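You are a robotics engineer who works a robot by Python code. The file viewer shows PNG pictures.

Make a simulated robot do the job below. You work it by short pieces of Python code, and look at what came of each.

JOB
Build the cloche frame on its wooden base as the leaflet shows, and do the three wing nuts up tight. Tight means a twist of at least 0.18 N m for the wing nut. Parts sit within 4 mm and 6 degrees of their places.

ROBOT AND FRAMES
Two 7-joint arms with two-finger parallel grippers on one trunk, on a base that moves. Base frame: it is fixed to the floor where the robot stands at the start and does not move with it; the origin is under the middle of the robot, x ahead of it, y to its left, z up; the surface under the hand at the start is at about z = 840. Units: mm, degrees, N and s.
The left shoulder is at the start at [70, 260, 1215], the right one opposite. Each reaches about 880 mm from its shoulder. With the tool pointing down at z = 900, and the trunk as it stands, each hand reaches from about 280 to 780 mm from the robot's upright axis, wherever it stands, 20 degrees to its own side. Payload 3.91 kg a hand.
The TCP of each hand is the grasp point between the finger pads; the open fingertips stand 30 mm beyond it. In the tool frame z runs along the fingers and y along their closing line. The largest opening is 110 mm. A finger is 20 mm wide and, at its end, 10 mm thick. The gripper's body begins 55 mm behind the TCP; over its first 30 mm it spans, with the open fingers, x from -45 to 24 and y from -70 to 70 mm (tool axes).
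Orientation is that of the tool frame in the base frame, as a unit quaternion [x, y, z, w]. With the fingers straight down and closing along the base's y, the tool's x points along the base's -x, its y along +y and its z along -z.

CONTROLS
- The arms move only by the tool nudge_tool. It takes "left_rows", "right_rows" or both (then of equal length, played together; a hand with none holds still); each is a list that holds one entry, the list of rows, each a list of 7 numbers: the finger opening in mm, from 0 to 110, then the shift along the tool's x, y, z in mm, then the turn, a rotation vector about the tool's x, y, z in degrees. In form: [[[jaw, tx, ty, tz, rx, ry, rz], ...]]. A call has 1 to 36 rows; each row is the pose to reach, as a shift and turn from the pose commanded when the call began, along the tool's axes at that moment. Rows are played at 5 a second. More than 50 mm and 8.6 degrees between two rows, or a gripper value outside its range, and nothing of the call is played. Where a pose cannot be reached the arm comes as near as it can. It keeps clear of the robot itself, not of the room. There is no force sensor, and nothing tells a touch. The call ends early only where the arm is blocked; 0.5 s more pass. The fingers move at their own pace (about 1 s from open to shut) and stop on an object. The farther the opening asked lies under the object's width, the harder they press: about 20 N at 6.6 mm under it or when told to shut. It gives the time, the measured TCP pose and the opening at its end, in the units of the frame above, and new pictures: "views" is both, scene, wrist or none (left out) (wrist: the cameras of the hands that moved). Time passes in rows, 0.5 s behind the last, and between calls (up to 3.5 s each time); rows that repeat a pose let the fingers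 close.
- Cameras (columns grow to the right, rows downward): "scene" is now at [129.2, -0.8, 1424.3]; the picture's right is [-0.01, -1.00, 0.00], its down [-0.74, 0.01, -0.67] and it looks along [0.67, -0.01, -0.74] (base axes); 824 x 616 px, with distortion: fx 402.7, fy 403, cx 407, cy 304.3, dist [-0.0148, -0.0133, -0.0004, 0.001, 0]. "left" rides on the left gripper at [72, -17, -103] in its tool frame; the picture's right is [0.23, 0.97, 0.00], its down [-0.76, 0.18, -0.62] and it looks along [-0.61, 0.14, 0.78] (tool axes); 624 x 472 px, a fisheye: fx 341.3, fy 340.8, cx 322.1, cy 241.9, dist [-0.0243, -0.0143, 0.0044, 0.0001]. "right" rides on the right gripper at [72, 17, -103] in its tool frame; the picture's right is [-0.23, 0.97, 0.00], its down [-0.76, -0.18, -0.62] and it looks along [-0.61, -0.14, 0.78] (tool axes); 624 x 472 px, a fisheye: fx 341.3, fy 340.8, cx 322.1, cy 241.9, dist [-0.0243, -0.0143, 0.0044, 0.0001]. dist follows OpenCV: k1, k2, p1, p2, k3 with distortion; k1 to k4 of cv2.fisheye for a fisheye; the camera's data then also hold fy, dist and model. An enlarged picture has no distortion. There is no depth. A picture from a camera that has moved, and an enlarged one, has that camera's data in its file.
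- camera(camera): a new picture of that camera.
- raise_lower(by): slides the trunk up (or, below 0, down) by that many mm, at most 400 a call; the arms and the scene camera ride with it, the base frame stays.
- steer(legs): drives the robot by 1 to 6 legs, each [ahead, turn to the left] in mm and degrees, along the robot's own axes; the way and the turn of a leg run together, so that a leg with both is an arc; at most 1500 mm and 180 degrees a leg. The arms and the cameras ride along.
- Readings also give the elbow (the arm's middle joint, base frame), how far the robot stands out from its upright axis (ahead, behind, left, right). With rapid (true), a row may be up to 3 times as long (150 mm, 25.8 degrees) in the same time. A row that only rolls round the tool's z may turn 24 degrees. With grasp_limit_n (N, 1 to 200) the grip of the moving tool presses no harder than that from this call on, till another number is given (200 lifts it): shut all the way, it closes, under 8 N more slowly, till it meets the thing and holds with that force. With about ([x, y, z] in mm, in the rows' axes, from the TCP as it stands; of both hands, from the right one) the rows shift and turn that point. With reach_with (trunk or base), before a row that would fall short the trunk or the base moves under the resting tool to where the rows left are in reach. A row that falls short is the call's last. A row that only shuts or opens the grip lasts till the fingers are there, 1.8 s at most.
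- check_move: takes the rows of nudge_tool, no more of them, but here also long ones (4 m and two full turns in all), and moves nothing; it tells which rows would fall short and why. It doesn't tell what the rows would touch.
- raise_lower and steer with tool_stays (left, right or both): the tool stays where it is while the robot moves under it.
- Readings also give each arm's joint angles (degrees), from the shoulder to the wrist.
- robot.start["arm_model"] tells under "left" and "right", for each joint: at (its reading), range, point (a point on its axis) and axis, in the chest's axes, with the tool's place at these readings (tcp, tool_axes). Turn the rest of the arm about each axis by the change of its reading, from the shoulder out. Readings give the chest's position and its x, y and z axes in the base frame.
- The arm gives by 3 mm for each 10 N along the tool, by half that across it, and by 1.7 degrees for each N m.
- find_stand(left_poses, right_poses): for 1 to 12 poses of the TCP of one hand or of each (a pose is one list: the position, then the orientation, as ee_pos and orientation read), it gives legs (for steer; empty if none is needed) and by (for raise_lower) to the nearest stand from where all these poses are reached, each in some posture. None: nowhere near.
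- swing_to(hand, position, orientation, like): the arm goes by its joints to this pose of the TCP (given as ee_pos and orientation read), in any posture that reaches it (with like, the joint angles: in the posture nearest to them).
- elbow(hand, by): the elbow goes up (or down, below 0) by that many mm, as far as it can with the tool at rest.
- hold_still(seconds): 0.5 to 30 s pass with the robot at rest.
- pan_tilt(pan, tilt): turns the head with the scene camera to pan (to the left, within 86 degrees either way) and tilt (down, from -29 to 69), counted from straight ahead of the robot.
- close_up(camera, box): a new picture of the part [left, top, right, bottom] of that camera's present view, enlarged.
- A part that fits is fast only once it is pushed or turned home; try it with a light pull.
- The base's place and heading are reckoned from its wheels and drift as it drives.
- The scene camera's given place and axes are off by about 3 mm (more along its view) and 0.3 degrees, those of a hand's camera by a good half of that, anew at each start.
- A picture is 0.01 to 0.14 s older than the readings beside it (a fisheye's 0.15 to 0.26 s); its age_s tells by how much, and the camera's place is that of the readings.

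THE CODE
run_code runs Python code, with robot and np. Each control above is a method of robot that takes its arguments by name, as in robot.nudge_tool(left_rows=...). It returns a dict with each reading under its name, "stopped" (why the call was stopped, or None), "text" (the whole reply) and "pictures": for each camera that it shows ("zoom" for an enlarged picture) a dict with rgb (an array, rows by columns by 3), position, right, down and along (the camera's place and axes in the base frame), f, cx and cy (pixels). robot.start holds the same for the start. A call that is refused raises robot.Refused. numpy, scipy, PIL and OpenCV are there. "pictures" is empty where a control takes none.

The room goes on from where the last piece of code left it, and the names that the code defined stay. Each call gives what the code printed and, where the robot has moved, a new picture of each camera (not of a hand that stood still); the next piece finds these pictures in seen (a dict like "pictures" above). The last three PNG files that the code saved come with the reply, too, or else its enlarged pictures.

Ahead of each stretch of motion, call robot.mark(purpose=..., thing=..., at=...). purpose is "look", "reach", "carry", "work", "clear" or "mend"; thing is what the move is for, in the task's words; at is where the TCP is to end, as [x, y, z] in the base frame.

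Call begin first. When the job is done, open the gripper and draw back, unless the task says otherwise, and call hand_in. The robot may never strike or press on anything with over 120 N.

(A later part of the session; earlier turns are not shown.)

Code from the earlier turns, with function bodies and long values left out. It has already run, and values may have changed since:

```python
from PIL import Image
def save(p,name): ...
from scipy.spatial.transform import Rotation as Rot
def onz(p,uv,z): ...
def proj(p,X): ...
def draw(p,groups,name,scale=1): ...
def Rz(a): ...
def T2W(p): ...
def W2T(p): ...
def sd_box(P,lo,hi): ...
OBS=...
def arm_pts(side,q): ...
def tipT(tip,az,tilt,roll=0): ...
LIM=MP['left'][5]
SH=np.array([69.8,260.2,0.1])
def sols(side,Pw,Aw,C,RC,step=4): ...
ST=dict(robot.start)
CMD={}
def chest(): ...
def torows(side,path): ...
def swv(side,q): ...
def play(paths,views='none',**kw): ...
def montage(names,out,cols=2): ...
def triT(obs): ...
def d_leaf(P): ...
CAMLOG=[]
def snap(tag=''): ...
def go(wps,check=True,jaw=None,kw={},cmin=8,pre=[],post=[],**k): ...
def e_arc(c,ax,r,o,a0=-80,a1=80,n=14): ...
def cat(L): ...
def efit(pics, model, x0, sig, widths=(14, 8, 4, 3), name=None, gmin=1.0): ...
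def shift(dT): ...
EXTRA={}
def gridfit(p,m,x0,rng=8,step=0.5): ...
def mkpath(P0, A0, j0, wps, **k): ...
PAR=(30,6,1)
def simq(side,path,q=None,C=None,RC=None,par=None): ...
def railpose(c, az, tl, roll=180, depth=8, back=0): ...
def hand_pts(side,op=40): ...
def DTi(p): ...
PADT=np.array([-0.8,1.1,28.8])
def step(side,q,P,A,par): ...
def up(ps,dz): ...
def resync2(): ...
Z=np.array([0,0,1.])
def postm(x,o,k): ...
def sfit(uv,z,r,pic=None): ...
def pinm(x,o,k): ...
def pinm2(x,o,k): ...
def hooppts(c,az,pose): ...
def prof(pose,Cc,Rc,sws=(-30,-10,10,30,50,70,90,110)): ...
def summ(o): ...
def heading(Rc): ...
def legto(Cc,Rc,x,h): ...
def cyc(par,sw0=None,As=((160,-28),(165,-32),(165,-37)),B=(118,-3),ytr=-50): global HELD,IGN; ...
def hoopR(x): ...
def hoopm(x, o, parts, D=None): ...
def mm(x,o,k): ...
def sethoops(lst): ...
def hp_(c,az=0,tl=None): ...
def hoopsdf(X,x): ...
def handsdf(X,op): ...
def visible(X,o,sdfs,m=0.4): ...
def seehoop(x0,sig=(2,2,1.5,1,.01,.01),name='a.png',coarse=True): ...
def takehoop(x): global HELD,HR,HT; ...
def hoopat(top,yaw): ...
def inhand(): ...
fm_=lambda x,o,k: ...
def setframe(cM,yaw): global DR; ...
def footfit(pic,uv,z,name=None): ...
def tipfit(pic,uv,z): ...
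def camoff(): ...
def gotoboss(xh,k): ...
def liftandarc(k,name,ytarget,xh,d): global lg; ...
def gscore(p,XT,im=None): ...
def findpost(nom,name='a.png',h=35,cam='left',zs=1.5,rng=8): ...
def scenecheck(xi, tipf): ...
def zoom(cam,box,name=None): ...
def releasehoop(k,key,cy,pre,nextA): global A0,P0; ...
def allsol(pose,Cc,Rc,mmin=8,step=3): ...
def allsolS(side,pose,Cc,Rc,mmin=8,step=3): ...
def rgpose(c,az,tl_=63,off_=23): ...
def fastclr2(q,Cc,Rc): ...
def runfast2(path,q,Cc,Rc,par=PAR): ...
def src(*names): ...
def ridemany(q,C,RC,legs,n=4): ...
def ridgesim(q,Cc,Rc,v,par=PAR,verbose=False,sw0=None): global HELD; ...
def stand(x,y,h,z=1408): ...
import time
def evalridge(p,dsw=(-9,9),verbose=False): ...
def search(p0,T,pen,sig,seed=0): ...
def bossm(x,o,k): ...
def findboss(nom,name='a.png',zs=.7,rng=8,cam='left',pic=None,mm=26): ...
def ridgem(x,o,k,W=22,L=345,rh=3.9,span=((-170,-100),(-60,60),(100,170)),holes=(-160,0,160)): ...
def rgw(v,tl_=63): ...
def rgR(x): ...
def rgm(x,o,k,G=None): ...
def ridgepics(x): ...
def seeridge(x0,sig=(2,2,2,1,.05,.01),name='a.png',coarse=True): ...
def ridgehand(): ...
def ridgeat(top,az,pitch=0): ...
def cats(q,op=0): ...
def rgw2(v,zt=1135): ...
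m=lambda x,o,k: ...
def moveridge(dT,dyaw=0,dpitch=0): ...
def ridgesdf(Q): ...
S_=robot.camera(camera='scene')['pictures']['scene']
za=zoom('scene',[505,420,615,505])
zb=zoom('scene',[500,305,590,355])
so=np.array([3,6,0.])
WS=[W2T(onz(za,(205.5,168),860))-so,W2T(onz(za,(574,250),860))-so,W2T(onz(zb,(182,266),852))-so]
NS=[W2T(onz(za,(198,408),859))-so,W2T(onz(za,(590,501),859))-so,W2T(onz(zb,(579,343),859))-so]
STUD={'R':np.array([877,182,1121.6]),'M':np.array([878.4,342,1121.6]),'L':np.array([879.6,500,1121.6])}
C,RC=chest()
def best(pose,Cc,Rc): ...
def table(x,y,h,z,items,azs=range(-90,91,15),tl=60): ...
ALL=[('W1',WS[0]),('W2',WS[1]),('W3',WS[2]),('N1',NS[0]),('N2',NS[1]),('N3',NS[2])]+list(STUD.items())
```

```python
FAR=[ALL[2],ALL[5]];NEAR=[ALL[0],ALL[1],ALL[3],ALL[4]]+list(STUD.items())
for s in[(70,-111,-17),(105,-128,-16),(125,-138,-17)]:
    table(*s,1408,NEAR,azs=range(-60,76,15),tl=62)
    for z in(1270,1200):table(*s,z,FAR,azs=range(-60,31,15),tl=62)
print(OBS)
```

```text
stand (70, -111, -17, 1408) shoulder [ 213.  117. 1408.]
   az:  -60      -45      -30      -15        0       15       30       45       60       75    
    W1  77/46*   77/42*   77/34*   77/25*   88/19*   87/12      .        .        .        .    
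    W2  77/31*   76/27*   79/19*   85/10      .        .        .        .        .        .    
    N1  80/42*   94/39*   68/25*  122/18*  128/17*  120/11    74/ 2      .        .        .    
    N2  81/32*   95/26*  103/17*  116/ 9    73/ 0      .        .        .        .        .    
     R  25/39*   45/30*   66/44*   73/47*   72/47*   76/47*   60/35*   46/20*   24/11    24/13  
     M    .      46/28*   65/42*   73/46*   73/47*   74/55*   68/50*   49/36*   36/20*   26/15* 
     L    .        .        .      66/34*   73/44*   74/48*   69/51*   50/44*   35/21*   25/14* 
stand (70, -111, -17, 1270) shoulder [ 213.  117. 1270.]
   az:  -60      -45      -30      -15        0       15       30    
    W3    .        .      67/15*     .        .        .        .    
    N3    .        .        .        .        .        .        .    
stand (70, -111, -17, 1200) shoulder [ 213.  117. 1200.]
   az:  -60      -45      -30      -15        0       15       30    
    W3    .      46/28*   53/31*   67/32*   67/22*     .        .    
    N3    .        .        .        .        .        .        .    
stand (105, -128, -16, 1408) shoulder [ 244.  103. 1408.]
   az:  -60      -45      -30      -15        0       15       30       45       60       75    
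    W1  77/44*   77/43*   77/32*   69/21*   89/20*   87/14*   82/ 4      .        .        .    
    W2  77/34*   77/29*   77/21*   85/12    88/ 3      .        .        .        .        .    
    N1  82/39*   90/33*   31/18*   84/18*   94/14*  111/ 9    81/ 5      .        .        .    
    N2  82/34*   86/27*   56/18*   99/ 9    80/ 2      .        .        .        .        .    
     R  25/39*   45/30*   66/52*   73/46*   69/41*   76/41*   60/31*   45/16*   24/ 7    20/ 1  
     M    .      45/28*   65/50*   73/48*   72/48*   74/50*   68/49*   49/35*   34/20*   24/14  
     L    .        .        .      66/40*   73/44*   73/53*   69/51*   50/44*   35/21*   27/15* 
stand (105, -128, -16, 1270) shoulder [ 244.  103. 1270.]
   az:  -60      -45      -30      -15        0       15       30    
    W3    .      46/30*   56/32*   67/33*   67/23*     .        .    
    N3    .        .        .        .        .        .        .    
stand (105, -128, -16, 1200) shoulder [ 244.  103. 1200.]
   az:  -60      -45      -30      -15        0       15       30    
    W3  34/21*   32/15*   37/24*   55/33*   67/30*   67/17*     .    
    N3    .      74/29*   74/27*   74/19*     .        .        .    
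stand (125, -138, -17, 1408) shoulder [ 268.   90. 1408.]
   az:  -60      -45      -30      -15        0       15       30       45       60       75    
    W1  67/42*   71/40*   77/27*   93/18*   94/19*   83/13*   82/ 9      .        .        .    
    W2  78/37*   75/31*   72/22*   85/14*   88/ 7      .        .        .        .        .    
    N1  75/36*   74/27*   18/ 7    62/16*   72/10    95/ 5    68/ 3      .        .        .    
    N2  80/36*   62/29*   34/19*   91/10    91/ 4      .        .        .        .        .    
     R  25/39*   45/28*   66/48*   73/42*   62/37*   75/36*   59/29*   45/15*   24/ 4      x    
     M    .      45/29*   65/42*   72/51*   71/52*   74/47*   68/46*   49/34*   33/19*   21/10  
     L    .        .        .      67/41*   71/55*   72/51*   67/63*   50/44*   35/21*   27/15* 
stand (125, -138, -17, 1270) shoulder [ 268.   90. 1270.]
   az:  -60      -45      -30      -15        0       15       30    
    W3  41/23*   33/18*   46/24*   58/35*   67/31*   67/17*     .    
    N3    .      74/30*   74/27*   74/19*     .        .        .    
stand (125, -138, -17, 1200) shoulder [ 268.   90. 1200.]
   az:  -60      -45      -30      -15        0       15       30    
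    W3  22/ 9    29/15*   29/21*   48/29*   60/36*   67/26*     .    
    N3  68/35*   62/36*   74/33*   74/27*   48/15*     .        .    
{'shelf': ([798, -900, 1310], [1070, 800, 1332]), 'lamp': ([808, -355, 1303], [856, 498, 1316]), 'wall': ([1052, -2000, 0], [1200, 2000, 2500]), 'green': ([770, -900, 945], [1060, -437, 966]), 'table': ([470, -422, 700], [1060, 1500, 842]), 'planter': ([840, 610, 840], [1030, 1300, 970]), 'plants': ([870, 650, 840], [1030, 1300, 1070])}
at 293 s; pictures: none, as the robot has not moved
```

```python
setframe([878.4,342],-0.45)
EXTRA['ridge']=lambda P:sd_box(P,[868,168,1101.5],[890,518,1107.6])
OBS['rack']=([535,-258,840],[612,-42,876]);OBS['rimN']=([505,-420,840],[513,-28,862]);OBS['rimR']=([505,-415,840],[990,-405,862])
print('rack corners',[W2T(onz(S_,u,876))-so for u in[(415,425),(516,446),(513,480),(409,458)]],'rim',[W2T(onz(za,u,862))-so for u in[(662,150),(684,600)]],[W2T(onz(za,u,850))-so for u in[(100,565),(300,605)]])
def wpose(c,az,tl=62,depth=4):
    P,A=railpose(np.array(c,float),az,tl,depth=depth);return P-A@(PADT-[0,0,30]),A
P0,A0=shift([0,0,0.5]);tl=63
pw=wpose(WS[0]-[0,0,1],-60)
w=[(P0+T2W([0,0,21]),A0,32,.6),(*tipT([848,335,1131],70,63,180),32),(*tipT([833,240,1131],42,63,180),32),(*tipT([820,100,1120],20,62,180),32),(*tipT([735,-110,1010],-25,62,180),34),(*up(pw,42),34),(*up(pw,36),34,.15)]
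pth=mkpath(P0,A0,32,w,v=45,w=8.3,blend=15);print(len(pth))
for par in(PAR,'th'):
    o=simq('left',pth,par=par);print(summ(o))
    for (j,P_,A_),x_ in list(zip(pth,o))[::2]:print(W2T(P_+A_@PADT).round(),x_[0].round(),round(swv('left',x_[0])),cats(x_[0],j))
```

```text
rack corners [array([591.28, -45.8 , 876.  ]), array([ 594.24, -248.22,  876.  ]), array([ 525.4 , -246.41,  876.  ]), array([520.67, -50.32, 876.  ])] rim [array([ 651.16, -406.55,  862.  ]), array([ 524.56, -401.16,  862.  ])] [array([ 502.68, -258.64,  850.  ]), array([ 504.98, -309.19,  850.  ])]
23
1fing/hoopM e0 j3:0 dq53 sw21
[ 878.  371. 1117.] [  41.   55.  -39.   42.   51.  -98. -123.] -38 arm 31/hoopR fing 3/ridge body 19/ridge cam 24/lamp
[ 863.  352. 1130.] [  32.   63.  -43.   64.   62. -106. -129.] -19 arm 17/lamp fing 1/hoopM body 33/ridge cam 9/lamp
[ 845.  311. 1131.] [  20.   71.  -45.   87.   68. -106. -128.] -5 arm 41/shelf fing 14/ridge body 40/hoopR cam 11/lamp
[ 836.  254. 1131.] [  14.   74.  -45.  102.   69.  -99. -129.] 1 arm 24/leaf fing 21/ridge body 65/ridge cam 29/shelf
[ 827.  171. 1126.] [  18.   75.  -53.  113.   58.  -93. -120.] 3 arm 32/leaf fing 31/hoopR body 62/leaf cam 49/shelf
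[ 812.   81. 1111.] [  28.   75.  -65.  119.   39.  -87. -105.] 6 arm 58/leaf fing 74/hoopR body 60/leaf cam 72/shelf
[ 782.    4. 1070.] [  80.   62. -146.  119.   73.  -79. -108.] 35 arm 63/leaf fing 110/leaf body 70/leaf cam 120/shelf
[ 750.  -73. 1030.] [  70.   57. -140.  117.   72.  -66. -114.] 33 arm 68/leaf fing 160/leaf body 113/leaf cam 156/leaf
[ 711. -147.  989.] [  63.   51. -135.  112.   64.  -56. -114.] 30 arm 68/leaf fing 129/rack body 124/rack cam 195/leaf
[ 665. -219.  947.] [  59.   44. -132.  105.   56.  -46. -112.] 27 arm 70/leaf fing 69/rack body 82/rack cam 188/rack
[ 621. -285.  906.] [  56.   37. -130.   95.   47.  -36. -110.] 23 arm 57/leaf fing 32/rack body 42/rack cam 147/rack
[ 619. -287.  900.] [  54.   37. -128.   94.   46.  -35. -110.] 21 arm 51/leaf fing 27/rack body 35/rack cam 141/rack
1fing/hoopM e0 j3:0 dq31 sw25
[ 878.  371. 1117.] [  41.   54.  -39.   41.   53.  -98. -124.] -39 arm 29/hoopR fing 3/ridge body 19/ridge cam 24/lamp
[ 863.  352. 1130.] [  36.   62.  -50.   59.   73. -107. -139.] -20 arm 18/lamp fing 1/hoopM body 33/ridge cam 9/lamp
[ 845.  311. 1131.] [  28.   71.  -57.   84.   78. -108. -135.] -2 arm 40/leaf fing 14/ridge body 40/hoopR cam 11/lamp
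[ 836.  254. 1131.] [  26.   75.  -62.  100.   80. -101. -134.] 5 arm 24/leaf fing 21/ridge body 65/ridge cam 29/shelf
[ 827.  171. 1126.] [  36.   76.  -77.  112.   73.  -95. -127.] 9 arm 26/leaf fing 31/hoopR body 62/leaf cam 49/shelf
[ 812.   81. 1111.] [  47.   74.  -90.  118.   60.  -88. -117.] 11 arm 56/leaf fing 74/hoopR body 60/leaf cam 72/shelf
[ 782.    4. 1070.] [  81.   62. -147.  119.   72.  -79. -107.] 35 arm 63/leaf fing 110/leaf body 70/leaf cam 120/shelf
[ 750.  -73. 1030.] [  71.   56. -142.  117.   73.  -67. -114.] 34 arm 67/leaf fing 160/leaf body 113/leaf cam 156/leaf
[ 711. -147.  989.] [  65.   50. -139.  112.   65.  -56. -113.] 33 arm 70/leaf fing 129/rack body 124/rack cam 195/leaf
[ 665. -219.  947.] [  61.   43. -136.  105.   57.  -47. -111.] 29 arm 74/leaf fing 69/rack body 82/rack cam 188/rack
[ 621. -285.  906.] [  58.   36. -134.   95.   49.  -37. -108.] 26 arm 64/leaf fing 32/rack body 42/rack cam 147/rack
[ 619. -287.  900.] [  57.   35. -133.   94.   48.  -36. -108.] 26 arm 61/leaf fing 27/rack body 35/rack cam 141/rack
at 293 s; pictures: none, as the robot has not moved
```

```python
OBS['rack']=([519,-250,840],[596,-43,876]);OBS['rimN']=([495,-420,840],[504,-28,862]);OBS['rimR']=([495,-410,840],[990,-399,862])
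def trial(w,start,j0,q=None,Cc=None,Rc=None,v=45,wv=8.3,show=0,skip=0):
    pth=mkpath(*start,j0,w,v=v,w=wv,blend=15);res=[]
    for par in(PAR,'th'):
        o=simq('left',pth,q,Cc,Rc,par);res.append(o);print('  ',len(pth),summ(o[skip:]),o[-1][0].round())
    if show:
        for (j,P_,A_),x_ in list(zip(pth,o))[::show]:print(W2T(P_+A_@PADT).round(),x_[0].round(),round(swv('left',x_[0])),x_[2])
    return pth,res
head=[(P0+T2W([0,0,23]),A0,32,.6),(*tipT([846,358,1132],76,63,180),32)]
for mid in ([([838,240,1131],42),([845,90,1115],20),([815,-70,1030],0),([710,-230,955],-35)],[([840,240,1131],42),([850,80,1110],20),([830,-100,1000],0),([730,-260,940],-35)],[([840,240,1131],42),([845,60,1100],10),([760,-170,990],-25)],[([840,240,1131],42),([850,40,1085],15),([780,-200,960],-20)]):
    w=head+[(*tipT(p,a,63,180),32) for p,a in mid]+[(*up(pw,42),34),(*up(pw,36),34,.15)];print(mid);trial(w,(P0,A0),32,skip=2)
```

```text
[([838, 240, 1131], 42), ([845, 90, 1115], 20), ([815, -70, 1030], 0), ([710, -230, 955], -35)]
   24 5fing/hoopM e0 j6:7 dq16 sw19 [  53.   38. -125.   94.   44.  -34. -112.]
   24 5fing/hoopM e0 j5:3 dq14 sw8 [  44.   41. -109.   95.   37.  -31. -118.]
[([840, 240, 1131], 42), ([850, 80, 1110], 20), ([830, -100, 1000], 0), ([730, -260, 940], -35)]
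   25 5fing/hoopM e0 j6:7 dq12 sw9 [  45.   41. -111.   95.   38.  -31. -118.]
   25 5fing/hoopM e0 j5:3 dq14 sw0 [  36.   42.  -96.   95.   31.  -28. -124.]
[([840, 240, 1131], 42), ([845, 60, 1100], 10), ([760, -170, 990], -25)]
   24 5fing/hoopM e0 j6:7 dq12 sw-27 [  13.   37.  -56.   97.   12.  -24. -140.]
   24 5fing/hoopM e0 j5:2 dq19 sw-31 [  11.   35.  -51.   97.    9.  -23. -143.]
[([840, 240, 1131], 42), ([850, 40, 1085], 15), ([780, -200, 960], -20)]
   25 5fing/hoopM e0 j6:7 dq12 sw5 [  42.   41. -106.   95.   36.  -30. -120.]
   25 5fing/hoopM e0 j5:3 dq14 sw-4 [  33.   42.  -90.   96.   29.  -27. -126.]
at 293 s; pictures: none, as the robot has not moved
```

```python
tail=[([850,70,1105],18),([830,-100,1000],0),([730,-260,940],-35)]
for hd in ([([850,366,1132],74),([848,325,1131],50),([846,230,1128],30)],[([852,368,1132],70),([852,345,1131],50),([848,250,1128],28)],[([856,372,1132],72),([850,360,1131],50),([846,270,1128],25)]):
    w=[(P0+T2W([0,0,23]),A0,32,.6)]+[(*tipT(p,a,63,180),32) for p,a in hd+tail]+[(*up(pw,42),34),(*up(pw,36),34,.15)];print(hd);trial(w,(P0,A0),32,skip=2)
```

```text
[([850, 366, 1132], 74), ([848, 325, 1131], 50), ([846, 230, 1128], 30)]
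   26 6fing/hoopM e0 j6:10 dq21 sw-5 [  32.   42.  -89.   96.   28.  -27. -127.]
   26 6fing/hoopM e0 j5:6 dq21 sw0 [  37.   42.  -97.   95.   32.  -28. -123.]
[([852, 368, 1132], 70), ([852, 345, 1131], 50), ([848, 250, 1128], 28)]
   27 3fing/hoopM e0 j6:12 dq27 sw-9 [  28.   42.  -82.   96.   25.  -26. -129.]
   27 3fing/hoopM e0 j5:9 dq27 sw-1 [  35.   42.  -94.   96.   30.  -28. -124.]
[([856, 372, 1132], 72), ([850, 360, 1131], 50), ([846, 270, 1128], 25)]
   28 5fing/hoopM e0 j5:7 dq33 sw-14 [  24.   41.  -76.   96.   22.  -26. -132.]
   28 5fing/hoopM e0 j5:11 dq32 sw-4 [  33.   42.  -90.   96.   29.  -27. -126.]
at 293 s; pictures: none, as the robot has not moved
```

```python
for hd in ([([866,350,1134],74),([868,318,1134],58),([858,270,1133],45),([850,170,1128],32)],[([852,358,1133],76),([858,318,1133],56),([856,265,1132],42),([850,170,1126],30)],[([850,362,1132],76),([855,325,1131],55),([856,260,1129],40),([852,170,1122],30)]):
    w=[(P0+T2W([0,0,23]),A0,32,.6)]+[(*tipT(p,a,63,180),32) for p,a in hd+tail]+[(*up(pw,42),34),(*up(pw,36),34,.15)];print(hd);pth,res=trial(w,(P0,A0),32,skip=2)
for (j,P_,A_),x_ in list(zip(pth,res[0]))[:18]:print(W2T(P_+A_@PADT).round(),x_[0].round(),round(swv('left',x_[0])),cats(x_[0],j))
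```

```text
[([866, 350, 1134], 74), ([868, 318, 1134], 58), ([858, 270, 1133], 45), ([850, 170, 1128], 32)]
   25 3fing/hoopM e0 j6:11 dq12 sw6 [  42.   41. -106.   95.   36.  -30. -119.]
   25 3fing/hoopM e0 j5:10 dq12 sw9 [  45.   41. -111.   95.   38.  -31. -118.]
[([852, 358, 1133], 76), ([858, 318, 1133], 56), ([856, 265, 1132], 42), ([850, 170, 1126], 30)]
   26 0fing/hoopM e0 j6:9 dq12 sw3 [  40.   42. -102.   95.   34.  -29. -121.]
   26 0fing/hoopM e0 j5:5 dq12 sw5 [  42.   41. -105.   95.   35.  -30. -120.]
[([850, 362, 1132], 76), ([855, 325, 1131], 55), ([856, 260, 1129], 40), ([852, 170, 1122], 30)]
   26 1fing/hoopM e0 j6:9 dq13 sw1 [  39.   42. -100.   95.   33.  -29. -122.]
   26 1fing/hoopM e0 j5:5 dq15 sw5 [  42.   41. -105.   95.   36.  -30. -120.]
[ 878.  371. 1117.] [  41.   54.  -39.   42.   51.  -98. -123.] -38 arm 31/hoopR fing 3/ridge body 19/ridge cam 24/lamp
[ 875.  370. 1131.] [  40.   57.  -41.   47.   54. -102. -125.] -32 arm 19/lamp fing 11/hoopM body 33/ridge cam 10/lamp
[ 860.  364. 1132.] [  30.   63.  -41.   63.   62. -106. -130.] -20 arm 16/lamp fing 5/hoopM body 34/ridge cam 7/lamp
[ 852.  354. 1132.] [  22.   67.  -38.   74.   67. -105. -132.] -14 arm 23/lamp fing 1/hoopM body 44/ridge cam 7/lamp
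[ 853.  340. 1131.] [  15.   67.  -32.   81.   70. -100. -137.] -13 arm 38/shelf fing 11/hoopM body 44/ridge cam 8/lamp
[ 855.  325. 1131.] [   7.   65.  -23.   87.   72.  -94. -144.] -16 arm 33/leaf fing 14/ridge body 45/ridge cam 10/lamp
[ 855.  293. 1130.] [   2.   64.  -18.   94.   70.  -90. -147.] -18 arm 22/leaf fing 13/ridge body 42/hoopR cam 17/lamp
[ 855.  257. 1129.] [  -0.   61.  -14.  100.   67.  -86. -149.] -20 arm 10/leaf fing 12/ridge body 56/hoopR cam 21/shelf
[ 853.  212. 1125.] [   4.   65.  -26.  104.   66.  -87. -143.] -14 arm 6/leaf fing 9/ridge body 73/hoopR cam 27/shelf
[ 851.  166. 1121.] [  12.   68.  -39.  107.   62.  -88. -135.] -8 arm 19/leaf fing 18/hoopR body 73/leaf cam 33/shelf
[ 850.  121. 1114.] [  20.   68.  -49.  109.   57.  -87. -128.] -5 arm 29/leaf fing 33/ridge body 76/leaf cam 41/shelf
[ 849.   75. 1105.] [  27.   66.  -59.  110.   53.  -86. -124.] -4 arm 39/leaf fing 67/ridge body 83/leaf cam 50/shelf
[ 845.   36. 1084.] [  35.   64.  -70.  108.   52.  -84. -119.] -1 arm 47/leaf fing 106/ridge body 94/leaf cam 70/lamp
[ 841.   -3. 1061.] [  39.   61.  -79.  106.   52.  -81. -117.] 0 arm 51/leaf fing 147/hoopR body 115/leaf cam 93/lamp
[ 836.  -41. 1037.] [  41.   56.  -83.  102.   52.  -78. -117.] -1 arm 50/leaf fing 184/hoopR body 142/leaf cam 116/lamp
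[ 831.  -80. 1013.] [  40.   52.  -83.   98.   50.  -75. -116.] -3 arm 50/leaf fing 213/wall body 173/leaf cam 139/lamp
[ 818. -118.  994.] [  40.   49.  -85.   96.   48.  -70. -116.] -4 arm 53/leaf fing 203/rack body 161/rack cam 162/lamp
[ 796. -155.  980.] [  40.   47.  -87.   97.   47.  -64. -117.] -4 arm 55/leaf fing 175/rack body 138/rack cam 183/lamp
at 293 s; pictures: none, as the robot has not moved
```

```python
def backw(p):
    hd=[([p[0],p[1],1134.5],p[2]),([p[3],p[4],1134.5],p[5]),([p[6],170,1134],p[7]),([p[8],70,1112],p[9]),([830,-100,1000],0),([730,-260,940],-35)]
    return [(P0+T2W([0,0,26]),A0,32,.6)]+[(*tipT(c,a,63,180),32) for c,a in hd]+[(*up(pw,42),34),(*up(pw,36),34,.15)]
def armleaf(q,Cc,Rc):
    P,A,o=arm_pts('left',q);X=np.vstack([o['fore'],o['elb'],o['up'][::2],o['w5']]);Pw=X@Rc.T+Cc;return float(d_leaf(DTi(W2T(Pw))).min())
C,RC=chest();q0=np.array(ST['left_joint angles'])
def sc(p,verbose=False):
    pth=mkpath(P0,A0,32,backw(p),v=45,w=8.3,blend=15)[:17];s=1e9
    for par in(PAR,'th'):
        q=q0;al=m=mar=1e9;dq=0
        for j,P,A in pth:
            qn,e=step('left',q,RC.T@(P-C),RC.T@A,par);dq=max(dq,np.abs(qn-q).max());q=qn;al=min(al,armleaf(q,C,RC));m=min(m,fastclr2(q,C,RC));mar=min(mar,np.minimum(q-LIM[:,0],LIM[:,1]-q).min())
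        if verbose:print(al,m,mar,dq)
        s=min(s,(al-15)*.6,2*(m-6),1.3*(mar-2),28-dq)
    return s
rng=np.random.default_rng(0);p=np.array([885,335,66,888,280,47,872,33,858,20.]);f=sc(p);t0=time.time()
while time.time()-t0<45:
    c=p+np.array([8,10,5,8,12,5,8,5,8,5])*rng.normal(size=10)*(rng.random(10)<.4)*.7
    if max(c[[0,3,6,8]])>905:continue
    g=sc(c)
    if g>f:p,f=c,g
print(p.round(),f,sc(p,True));pth,res=trial(backw(p),(P0,A0),32,skip=2)
for (j,P_,A_),x_ in list(zip(pth,res[0]))[:16]:print(W2T(P_+A_@PADT).round(),x_[0].round(),round(swv('left',x_[0])),cats(x_[0],j))
```

```text
46.55688805492476 13.897032458328567 14.241894178509042 11.14956918907609
45.886496506525795 14.30285633766357 14.16926452590279 11.935519613901363
[867. 399.  84. 900. 323.  59. 872.  41. 849.  32.] 15.794064916657135 15.794064916657135
   25 2fing/hoopM e0 j6:14 dq11 sw20 [  54.   37. -127.   94.   45.  -34. -111.]
   25 2fing/hoopM e0 j6:14 dq11 sw23 [  56.   36. -130.   94.   47.  -35. -109.]
[ 878.  371. 1117.] [  41.   55.  -39.   42.   51.  -98. -123.] -38 arm 31/hoopR fing 3/ridge body 19/ridge cam 24/lamp
[ 876.  375. 1133.] [  40.   57.  -40.   45.   53. -101. -125.] -34 arm 17/lamp fing 15/hoopM body 35/ridge cam 8/lamp
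[ 871.  390. 1134.] [  29.   61.  -31.   57.   58.  -98. -132.] -29 arm 13/lamp fing 17/ridge body 36/ridge cam 5/lamp
[ 882.  365. 1134.] [  25.   61.  -29.   65.   60.  -96. -135.] -27 arm 14/lamp fing 13/hoopM body 36/ridge cam 5/lamp
[ 892.  340. 1134.] [  21.   60.  -24.   71.   60.  -92. -139.] -27 arm 16/lamp fing 2/hoopM body 37/ridge cam 5/lamp
[ 897.  309. 1134.] [  18.   60.  -22.   78.   59.  -90. -141.] -27 arm 23/lamp fing 17/ridge body 34/hoopR cam 5/lamp
[ 889.  264. 1134.] [  19.   63.  -33.   86.   61.  -94. -137.] -18 arm 33/shelf fing 17/ridge body 32/hoopR cam 5/lamp
[ 881.  218. 1134.] [  24.   66.  -44.   93.   60.  -97. -130.] -11 arm 42/shelf fing 12/hoopR body 60/hoopR cam 5/lamp
[ 873.  173. 1133.] [  30.   68.  -54.   99.   55.  -99. -123.] -7 arm 51/leaf fing 15/hoopR body 85/hoopR cam 6/lamp
[ 863.  129. 1125.] [  37.   68.  -64.  103.   48. -100. -113.] -3 arm 57/leaf fing 31/ridge body 95/lamp cam 21/lamp
[ 852.   85. 1116.] [  43.   66.  -72.  106.   41. -101. -105.] -1 arm 69/leaf fing 63/ridge body 104/leaf cam 36/shelf
[ 846.   44. 1096.] [  45.   63.  -78.  106.   37.  -98. -100.] 0 arm 71/leaf fing 100/ridge body 113/leaf cam 58/shelf
[ 842.    5. 1070.] [ 47.  61. -83. 105.  33. -92. -96.] 2 arm 66/leaf fing 139/ridge body 127/leaf cam 83/lamp
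[ 837.  -34. 1044.] [ 50.  58. -90. 103.  31. -87. -92.] 5 arm 65/leaf fing 179/hoopR body 147/leaf cam 109/lamp
[ 832.  -74. 1018.] [ 53.  55. -97. 100.  31. -81. -90.] 8 arm 64/leaf fing 211/wall body 171/leaf cam 134/lamp
[ 822. -113.  996.] [  55.   51. -105.   98.   33.  -75.  -90.] 11 arm 67/leaf fing 207/rack body 163/table cam 159/lamp
at 293 s; pictures: none, as the robot has not moved
```

```python
hd=[([884,358,1136],73),([897,318,1136],58),([873,170,1135],39),([850,70,1112],29),([830,-100,1000],0),([730,-260,940],-35)]
w=[(P0+T2W([0,0,27]),A0,32,.6)]+[(*tipT(c,a,63,180),32) for c,a in hd]+[(*up(pw,42),34),(*up(pw,36),34,.15)]
pth,res=trial(w,(P0,A0),32,skip=2)
for o in res:print(min(armleaf(x_[0],C,RC) for x_ in o),min(fastclr2(x_[0],C,RC) for x_ in o))
print([round(W2T(P_+A_@PADT)[2],1) for j,P_,A_ in pth[:10]])
full=[(32,P0,A0)]+pth;print(robot.check_move(left_rows=[torows('left',full)])['text'])
```

```text
25 3cam/lamp e0 j6:14 dq10 sw19 [  53.   38. -125.   94.   45.  -34. -111.]
   25 3cam/lamp e0 j6:15 dq10 sw22 [  55.   37. -130.   94.   47.  -35. -109.]
46.13074857749056 11.894304844311819
45.27896406137211 12.358153845302013
[np.float64(1117.0), np.float64(1133.1), np.float64(1135.8), np.float64(1135.8), np.float64(1135.8), np.float64(1135.8), np.float64(1135.5), np.float64(1135.2), np.float64(1134.3), np.float64(1125.6)]
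every row is in reach
at 293 s; pictures: scene
```

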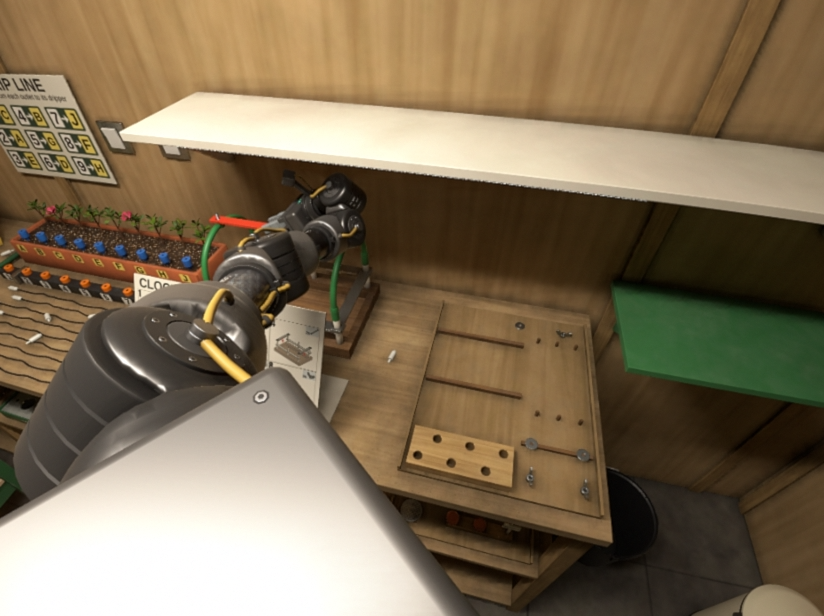

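```python
robot.mark(purpose='clear',thing='red ridge',at=(P0+T2W([0,0,27])).round().tolist())
play({'left':[(32,P0,A0)]+mkpath(P0,A0,32,[(P0+T2W([0,0,27]),A0,32)],v=18)})
snap('ridge released')
w=[(*tipT(c,a,63,180),32,*([.8] if c[1]>100 else [])) for c,a in hd]+[(*up(pw,42),34),(*up(pw,36),34,.15)]
robot.mark(purpose='reach',thing='first washer',at=pw[0].round().tolist())
go(w,v=45,w=8.3,blend=15,cmin=2,jaw=32);snap('over W1')
```

```text
t 295.1 left tipT [ 878.6   372.89 1133.7 ] err [ 1.89  0.64 -2.18] [0.02, 0.24, 0.14] open 31.9 q [42.4, 55.9, -40.4, 42.6, 51.6, -100.0, -124.1] sw -36 clr (8.7, 'cam', 'lamp') cz 1407.8 stopped None
cam-cmd [ 3.07  0.68 -0.89] [-0.12  0.28  0.17] cam-meas [1.18 0.04 1.3 ] [-0.14  0.04  0.03]
26 rows; sim end [  53.   38. -126.   94.   45.  -34. -111.] sw20 min (3.7, 'cam', 'lamp') every row is in reach
t 300.8 left tipT [ 621.12 -287.46  900.2 ] err [0.09 0.32 0.34] [0.21, 0.11, 0.24] open 34.0 q [50.1, 39.0, -119.9, 94.4, 42.0, -33.1, -113.7] sw 16 clr (32.7, 'fing', 'rack') cz 1408.2 stopped None
cam-cmd [0.49 1.42 0.53] [0.29 0.05 0.18] cam-meas [0.41 1.11 0.19] [ 0.07 -0.06 -0.06]
at 301 s; pictures: scene, left
```

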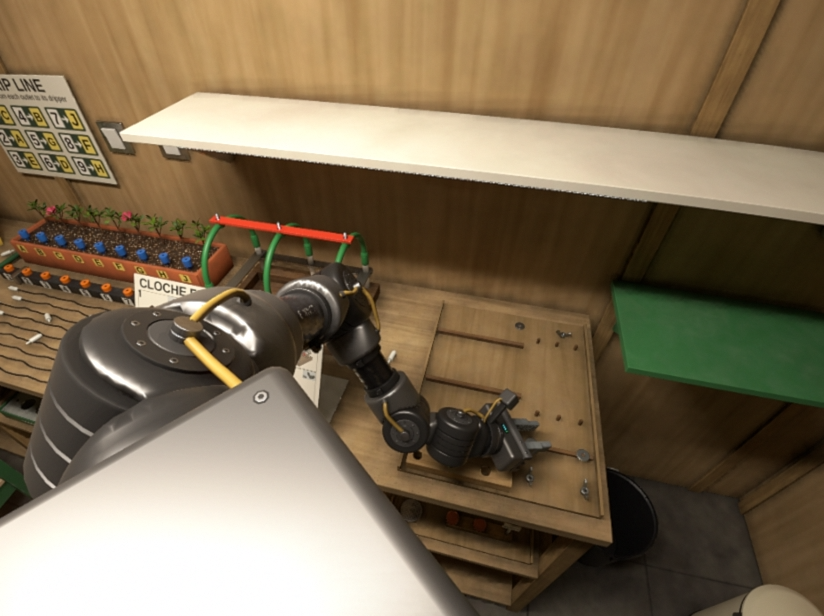

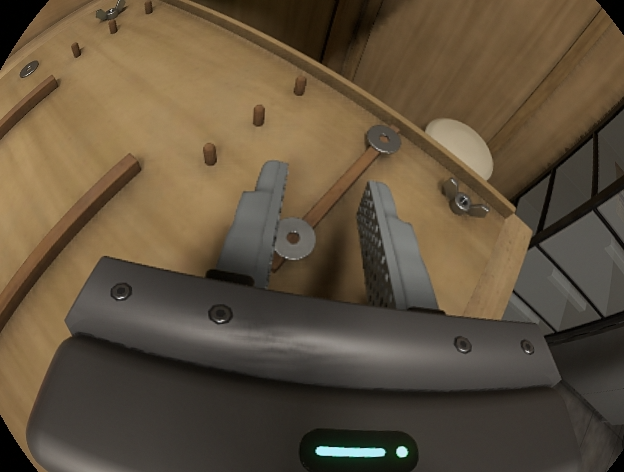

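```python
WD=dict(ro=12,ri=3.3)
def wm(x,o,k,D=None):
    D=D or WD;n=np.array([x[3],x[4],1.]) if len(x)>3 else Z;n=n/np.linalg.norm(n);return cat([e_arc(x[:3],n,D['ro'],o,-180,170,36),e_arc(x[:3],n,D['ri'],o,-180,160,18)])
pl=CAMLOG[-1][-1];c=onz(pl,(294,238),860);z1=zoom('left',[264,208,324,268]);o=np.array(pl['position']);print(W2T(c))
ms=visible(wm(c,o,0)[0],o,[lambda Q:handsdf(Q,ST['left_opening'])])
x=efit([z1],lambda x,o,k:tuple(v[ms] for v in wm(x[:3],o,k,dict(ro=x[3],ri=x[4]))),[*c,12,3.4],[3,3,.01,1,1],widths=(14,8,4,3),name='f0.png');print(W2T(x[:3]),x[3:])
c2=onz(pl,(384,139),860);z2=zoom('left',[359,114,409,164]);x2=efit([z2],lambda x,o,k:wm(x[:3],o,k,dict(ro=x[3],ri=x[4])),[*c2,12,3.4],[3,3,.01,1,1],widths=(14,8,4,3),name='f1.png');print(W2T(x2[:3]),x2[3:])
z3=zoom('left',[432,168,497,233]);save(z3,'f2.png');montage(['f0.png','f1.png','f2.png'],'a.png')
print('triangulated',triT([(za,(205.5,168)),(z1,proj(z1,x[:3]))]) if 0 else '');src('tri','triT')
for az in(-60,-50,-45):
  for tl in(62,60):
    P,A=wpose(W2T(x[:3])-[0,0,1],az,tl);print(az,tl,{k:round(float(sd_box(W2T(v@A.T+P),*OBS['rack']).min()),1) for k,v in hand_pts('left',32).items()})
```

```text
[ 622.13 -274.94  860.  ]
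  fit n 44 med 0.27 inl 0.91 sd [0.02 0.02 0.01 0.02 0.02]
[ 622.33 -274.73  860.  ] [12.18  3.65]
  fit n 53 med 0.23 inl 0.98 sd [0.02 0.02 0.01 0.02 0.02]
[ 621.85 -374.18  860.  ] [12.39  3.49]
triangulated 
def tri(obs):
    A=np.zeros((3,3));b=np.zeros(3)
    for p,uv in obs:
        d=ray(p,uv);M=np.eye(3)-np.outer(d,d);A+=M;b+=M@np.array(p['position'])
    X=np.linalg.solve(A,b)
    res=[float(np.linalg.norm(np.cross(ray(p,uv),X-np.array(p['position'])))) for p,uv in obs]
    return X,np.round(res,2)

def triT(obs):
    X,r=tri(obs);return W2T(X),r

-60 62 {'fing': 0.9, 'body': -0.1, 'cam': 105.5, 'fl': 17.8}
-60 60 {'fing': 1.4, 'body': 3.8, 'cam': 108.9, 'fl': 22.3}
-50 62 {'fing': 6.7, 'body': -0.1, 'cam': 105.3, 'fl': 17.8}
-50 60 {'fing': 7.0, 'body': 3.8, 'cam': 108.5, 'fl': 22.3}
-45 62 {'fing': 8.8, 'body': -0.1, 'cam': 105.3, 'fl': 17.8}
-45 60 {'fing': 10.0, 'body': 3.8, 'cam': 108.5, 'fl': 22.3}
at 301 s; pictures: f1.png, f2.png, a.png
```

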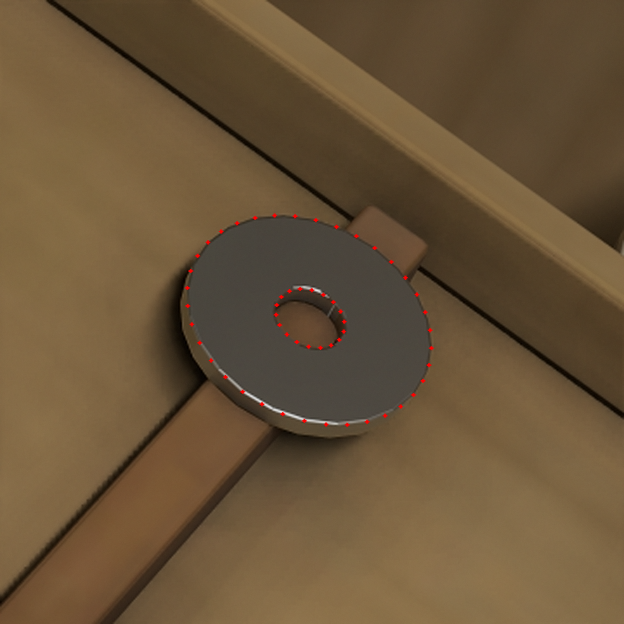

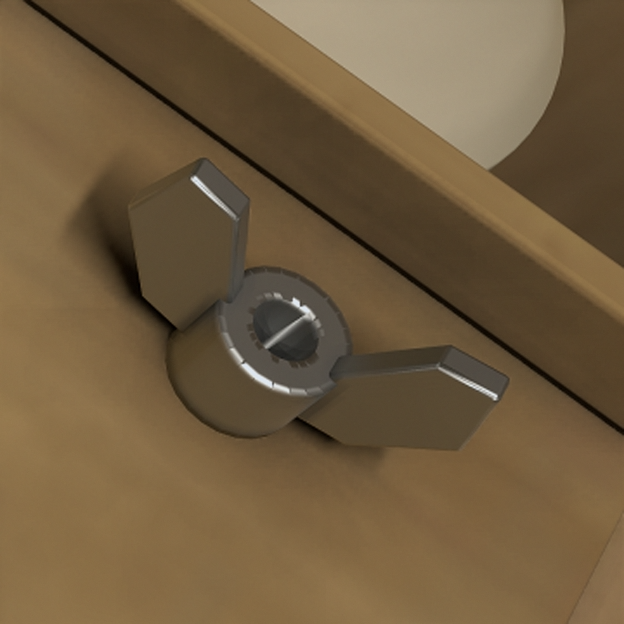

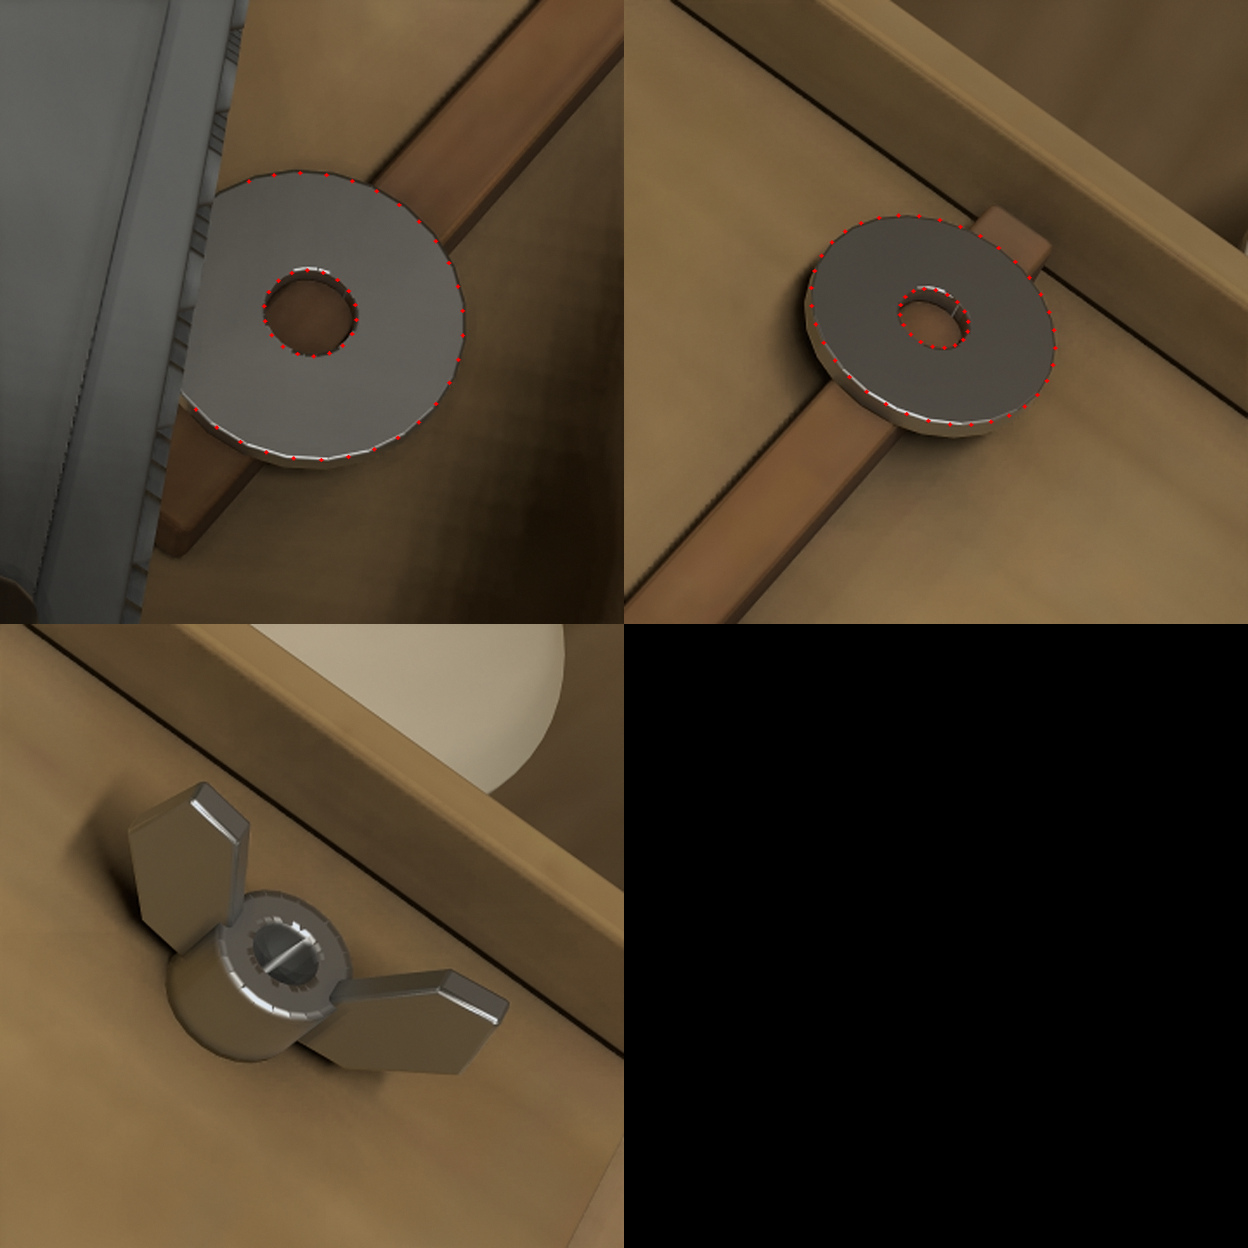

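```python
OBS['rack']=([525,-244,840],[603,-38,876]);OBS['rimN']=([501,-420,840],[511,-28,862]);OBS['rimR']=([501,-404,840],[990,-393,862])
WD=dict(ro=12.22,ri=3.6);W1=W2T(x[:3]);W2=W2T(x2[:3]);W1obs=(z1,proj(z1,x[:3]));N2PIC=z3
pw=wpose(W1-[0,0,1]-camoff(),-50,59,3.5)
w=[(*up(pw,16),33),(*up(pw,4),33,.6),(*pw,33,.15)]
go(w,v=18,w=6,blend=4,cmin=3);snap('astride W1')
def seewasher(c,sig=(3,3,2),name='a.png',tilt=None,mm=18,coarse=True,extra=[]):
    p=CAMLOG[-1][-1];c=np.array(c,float);u=proj(p,c[:3]);h=mm*p['f']/np.linalg.norm(c[:3]-p['position']);z_=zoom('left',[u[0]-h,u[1]-h,u[0]+h,u[1]+h]);o=np.array(p['position']);x=c.copy()
    ms=visible(wm(x,o,0)[0],o,[lambda Q:handsdf(Q,ST['left_opening']),*extra])
    if coarse:x=gridfit(z_,lambda x,o,k:tuple(v[ms] for v in wm(x,o,k)),x,4,.2)
    for wd in((10,6,4),(4,3)):
        ms=visible(wm(x,o,0)[0],o,[lambda Q:handsdf(Q,ST['left_opening']),*extra]);x=efit([z_],lambda x,o,k:tuple(v[ms] for v in wm(x,o,k)),x,sig,widths=wd,name=name)
    P,A=CAMLOG[-1][1:3];az=np.degrees(np.arctan2(A[1,2],A[0,2]));cor=P+A@(PADT-[10,0,0])
    print('washer top',W2T(x[:3]),x[3:],'rel. to pad corner (ahead,left,up)',(x[:3]-cor)@Rz(az));return x,z_
xw,z_=seewasher(T2W(W1));print(triT([W1obs,(z_,proj(z_,xw[:3]))]))
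```

```text
7 rows; sim end [  45.   35. -117.   89.   43.  -41. -110.] sw10 min (5.7, 'body', 'rack') every row is in reach
t 302.3 left tipT [ 629.26 -279.86  865.61] err [1.24 1.87 2.34] [0.51, 0.56, 0.18] open 33.5 q [45.8, 35.1, -116.2, 89.6, 41.3, -41.6, -109.7] sw 10 clr (9.3, 'body', 'rack') cz 1409.1 stopped None
cam-cmd [ 0.34 -0.31  3.14] [ 0.52  0.55 -0.02] cam-meas [-0.89 -2.17  0.8 ] [ 0.01 -0.01 -0.2 ]
  fit n 54 med 0.48 inl 0.80 sd [0.03 0.06 0.12]
  fit n 53 med 0.41 inl 0.89 sd [0.03 0.06 0.13]
washer top [ 621.39 -276.13  858.95] [] rel. to pad corner (ahead,left,up) [-2.3  -0.37  1.08]
(array([ 622.32, -276.52,  856.9 ]), array([0.73, 0.73]))
at 302 s; pictures: scene, left, a.png
```

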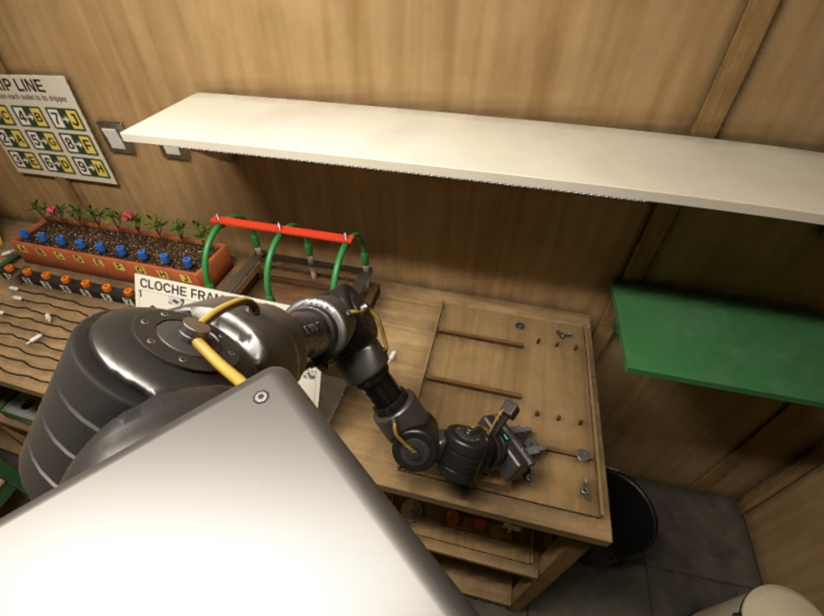

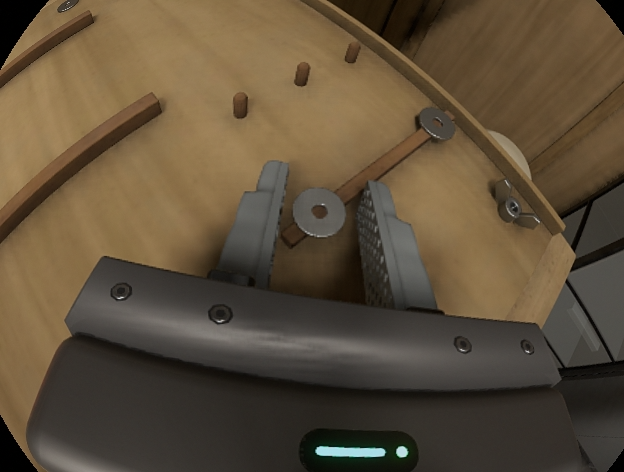

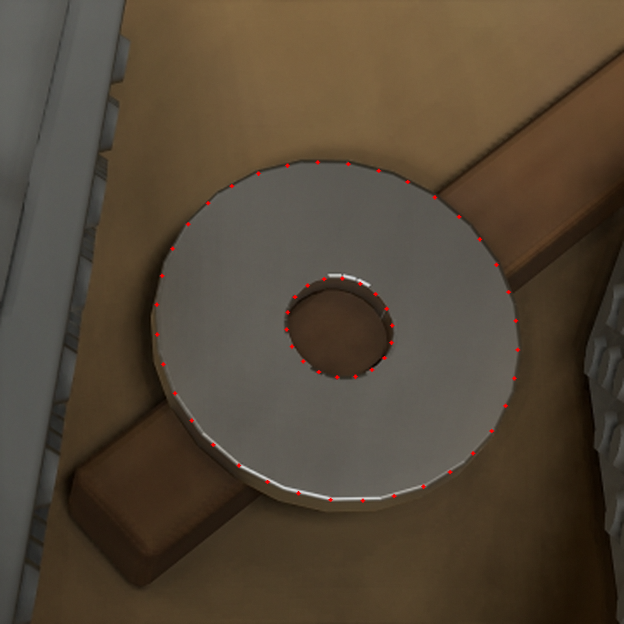

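```python
P,A=CAMLOG[-1][1:3];pr=robot.camera(camera='right')['pictures']['right'];u=proj(pr,P+A@[-45,0,-80]);print(u)
X=hand_pts('left',33)['body']@A.T+P;rk=T2W(np.array([[x_,y_,876] for x_ in np.linspace(525,603,8) for y_ in(-244,-200,-150)]))
u2=proj(seen['scene'],P+A@[-45,0,-70]);z2=zoom('scene',[u2[0]-45,u2[1]-35,u2[0]+45,u2[1]+35]);draw(z2,[X,rk],'b.png')
Image.fromarray(pr['rgb']).save('a.png')
```

```text
[694.42  99.03]
at 302 s; pictures: b.png, a.png
```

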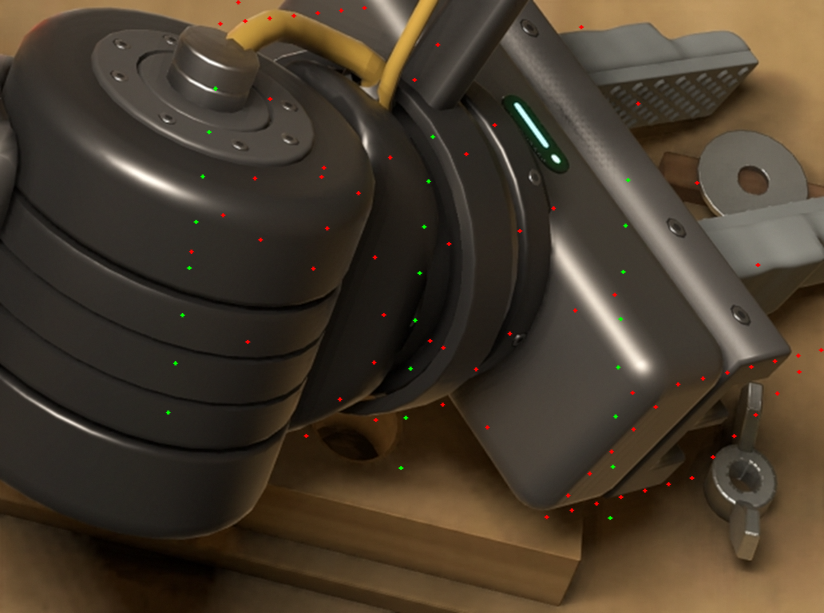

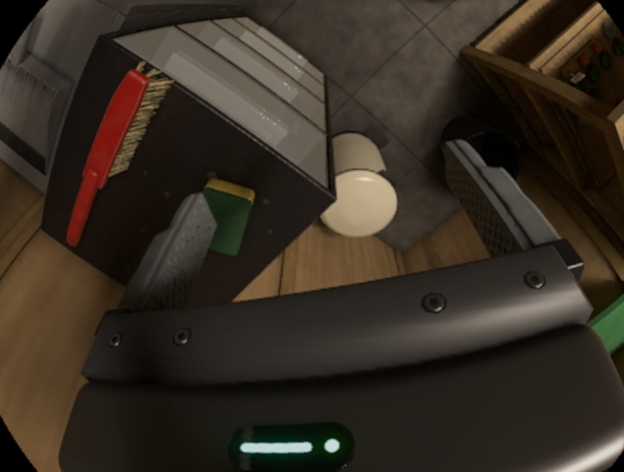

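```python
def aboutcorner(dloc,dlean=0,daz=0):
    P,A=CMD['left'];az=np.degrees(np.arctan2(A[1,2],A[0,2]));pt=PADT-[10,0,0];c=P+A@pt
    An=Rz(daz)@Rot.from_rotvec(-np.radians(dlean)*(Rz(az)@[0,1,0])).as_matrix()@A;return c+Rz(az)@np.array(dloc,float)-An@pt,An
P1=aboutcorner([-0.9,-0.4,-2.6],-3.5);print(np.degrees(np.arccos(-P1[1][2,2])))
go([(*P1,33)],v=2,w=2,cmin=3,post=[33]);snap('astride W1 b');xw,z_=seewasher(xw)
```

```text
55.5
5 rows; sim end [  47.   35. -115.   90.   36.  -43. -107.] sw10 min (6.4, 'body', 'rack') every row is in reach
t 303.5 left tipT [ 628.56 -280.92  859.67] err [ 1.07  0.89 -0.78] [0.2, 0.27, 0.04] open 33.5 q [46.9, 35.6, -114.9, 90.5, 35.0, -43.0, -106.5] sw 10 clr (10.4, 'fing', 'rack') cz 1408.9 stopped None
cam-cmd [-0.16  0.81 -0.48] [ 0.33  0.28 -0.05] cam-meas [-1.23 -0.08  0.3 ] [ 0.13  0.01 -0.09]
  fit n 54 med 0.34 inl 0.81 sd [0.02 0.04 0.1 ]
  fit n 54 med 0.41 inl 0.83 sd [0.02 0.05 0.11]
washer top [ 620.82 -275.47  858.28] [] rel. to pad corner (ahead,left,up) [-1.22 -0.33  6.52]
at 304 s; pictures: scene, left, a.png
```

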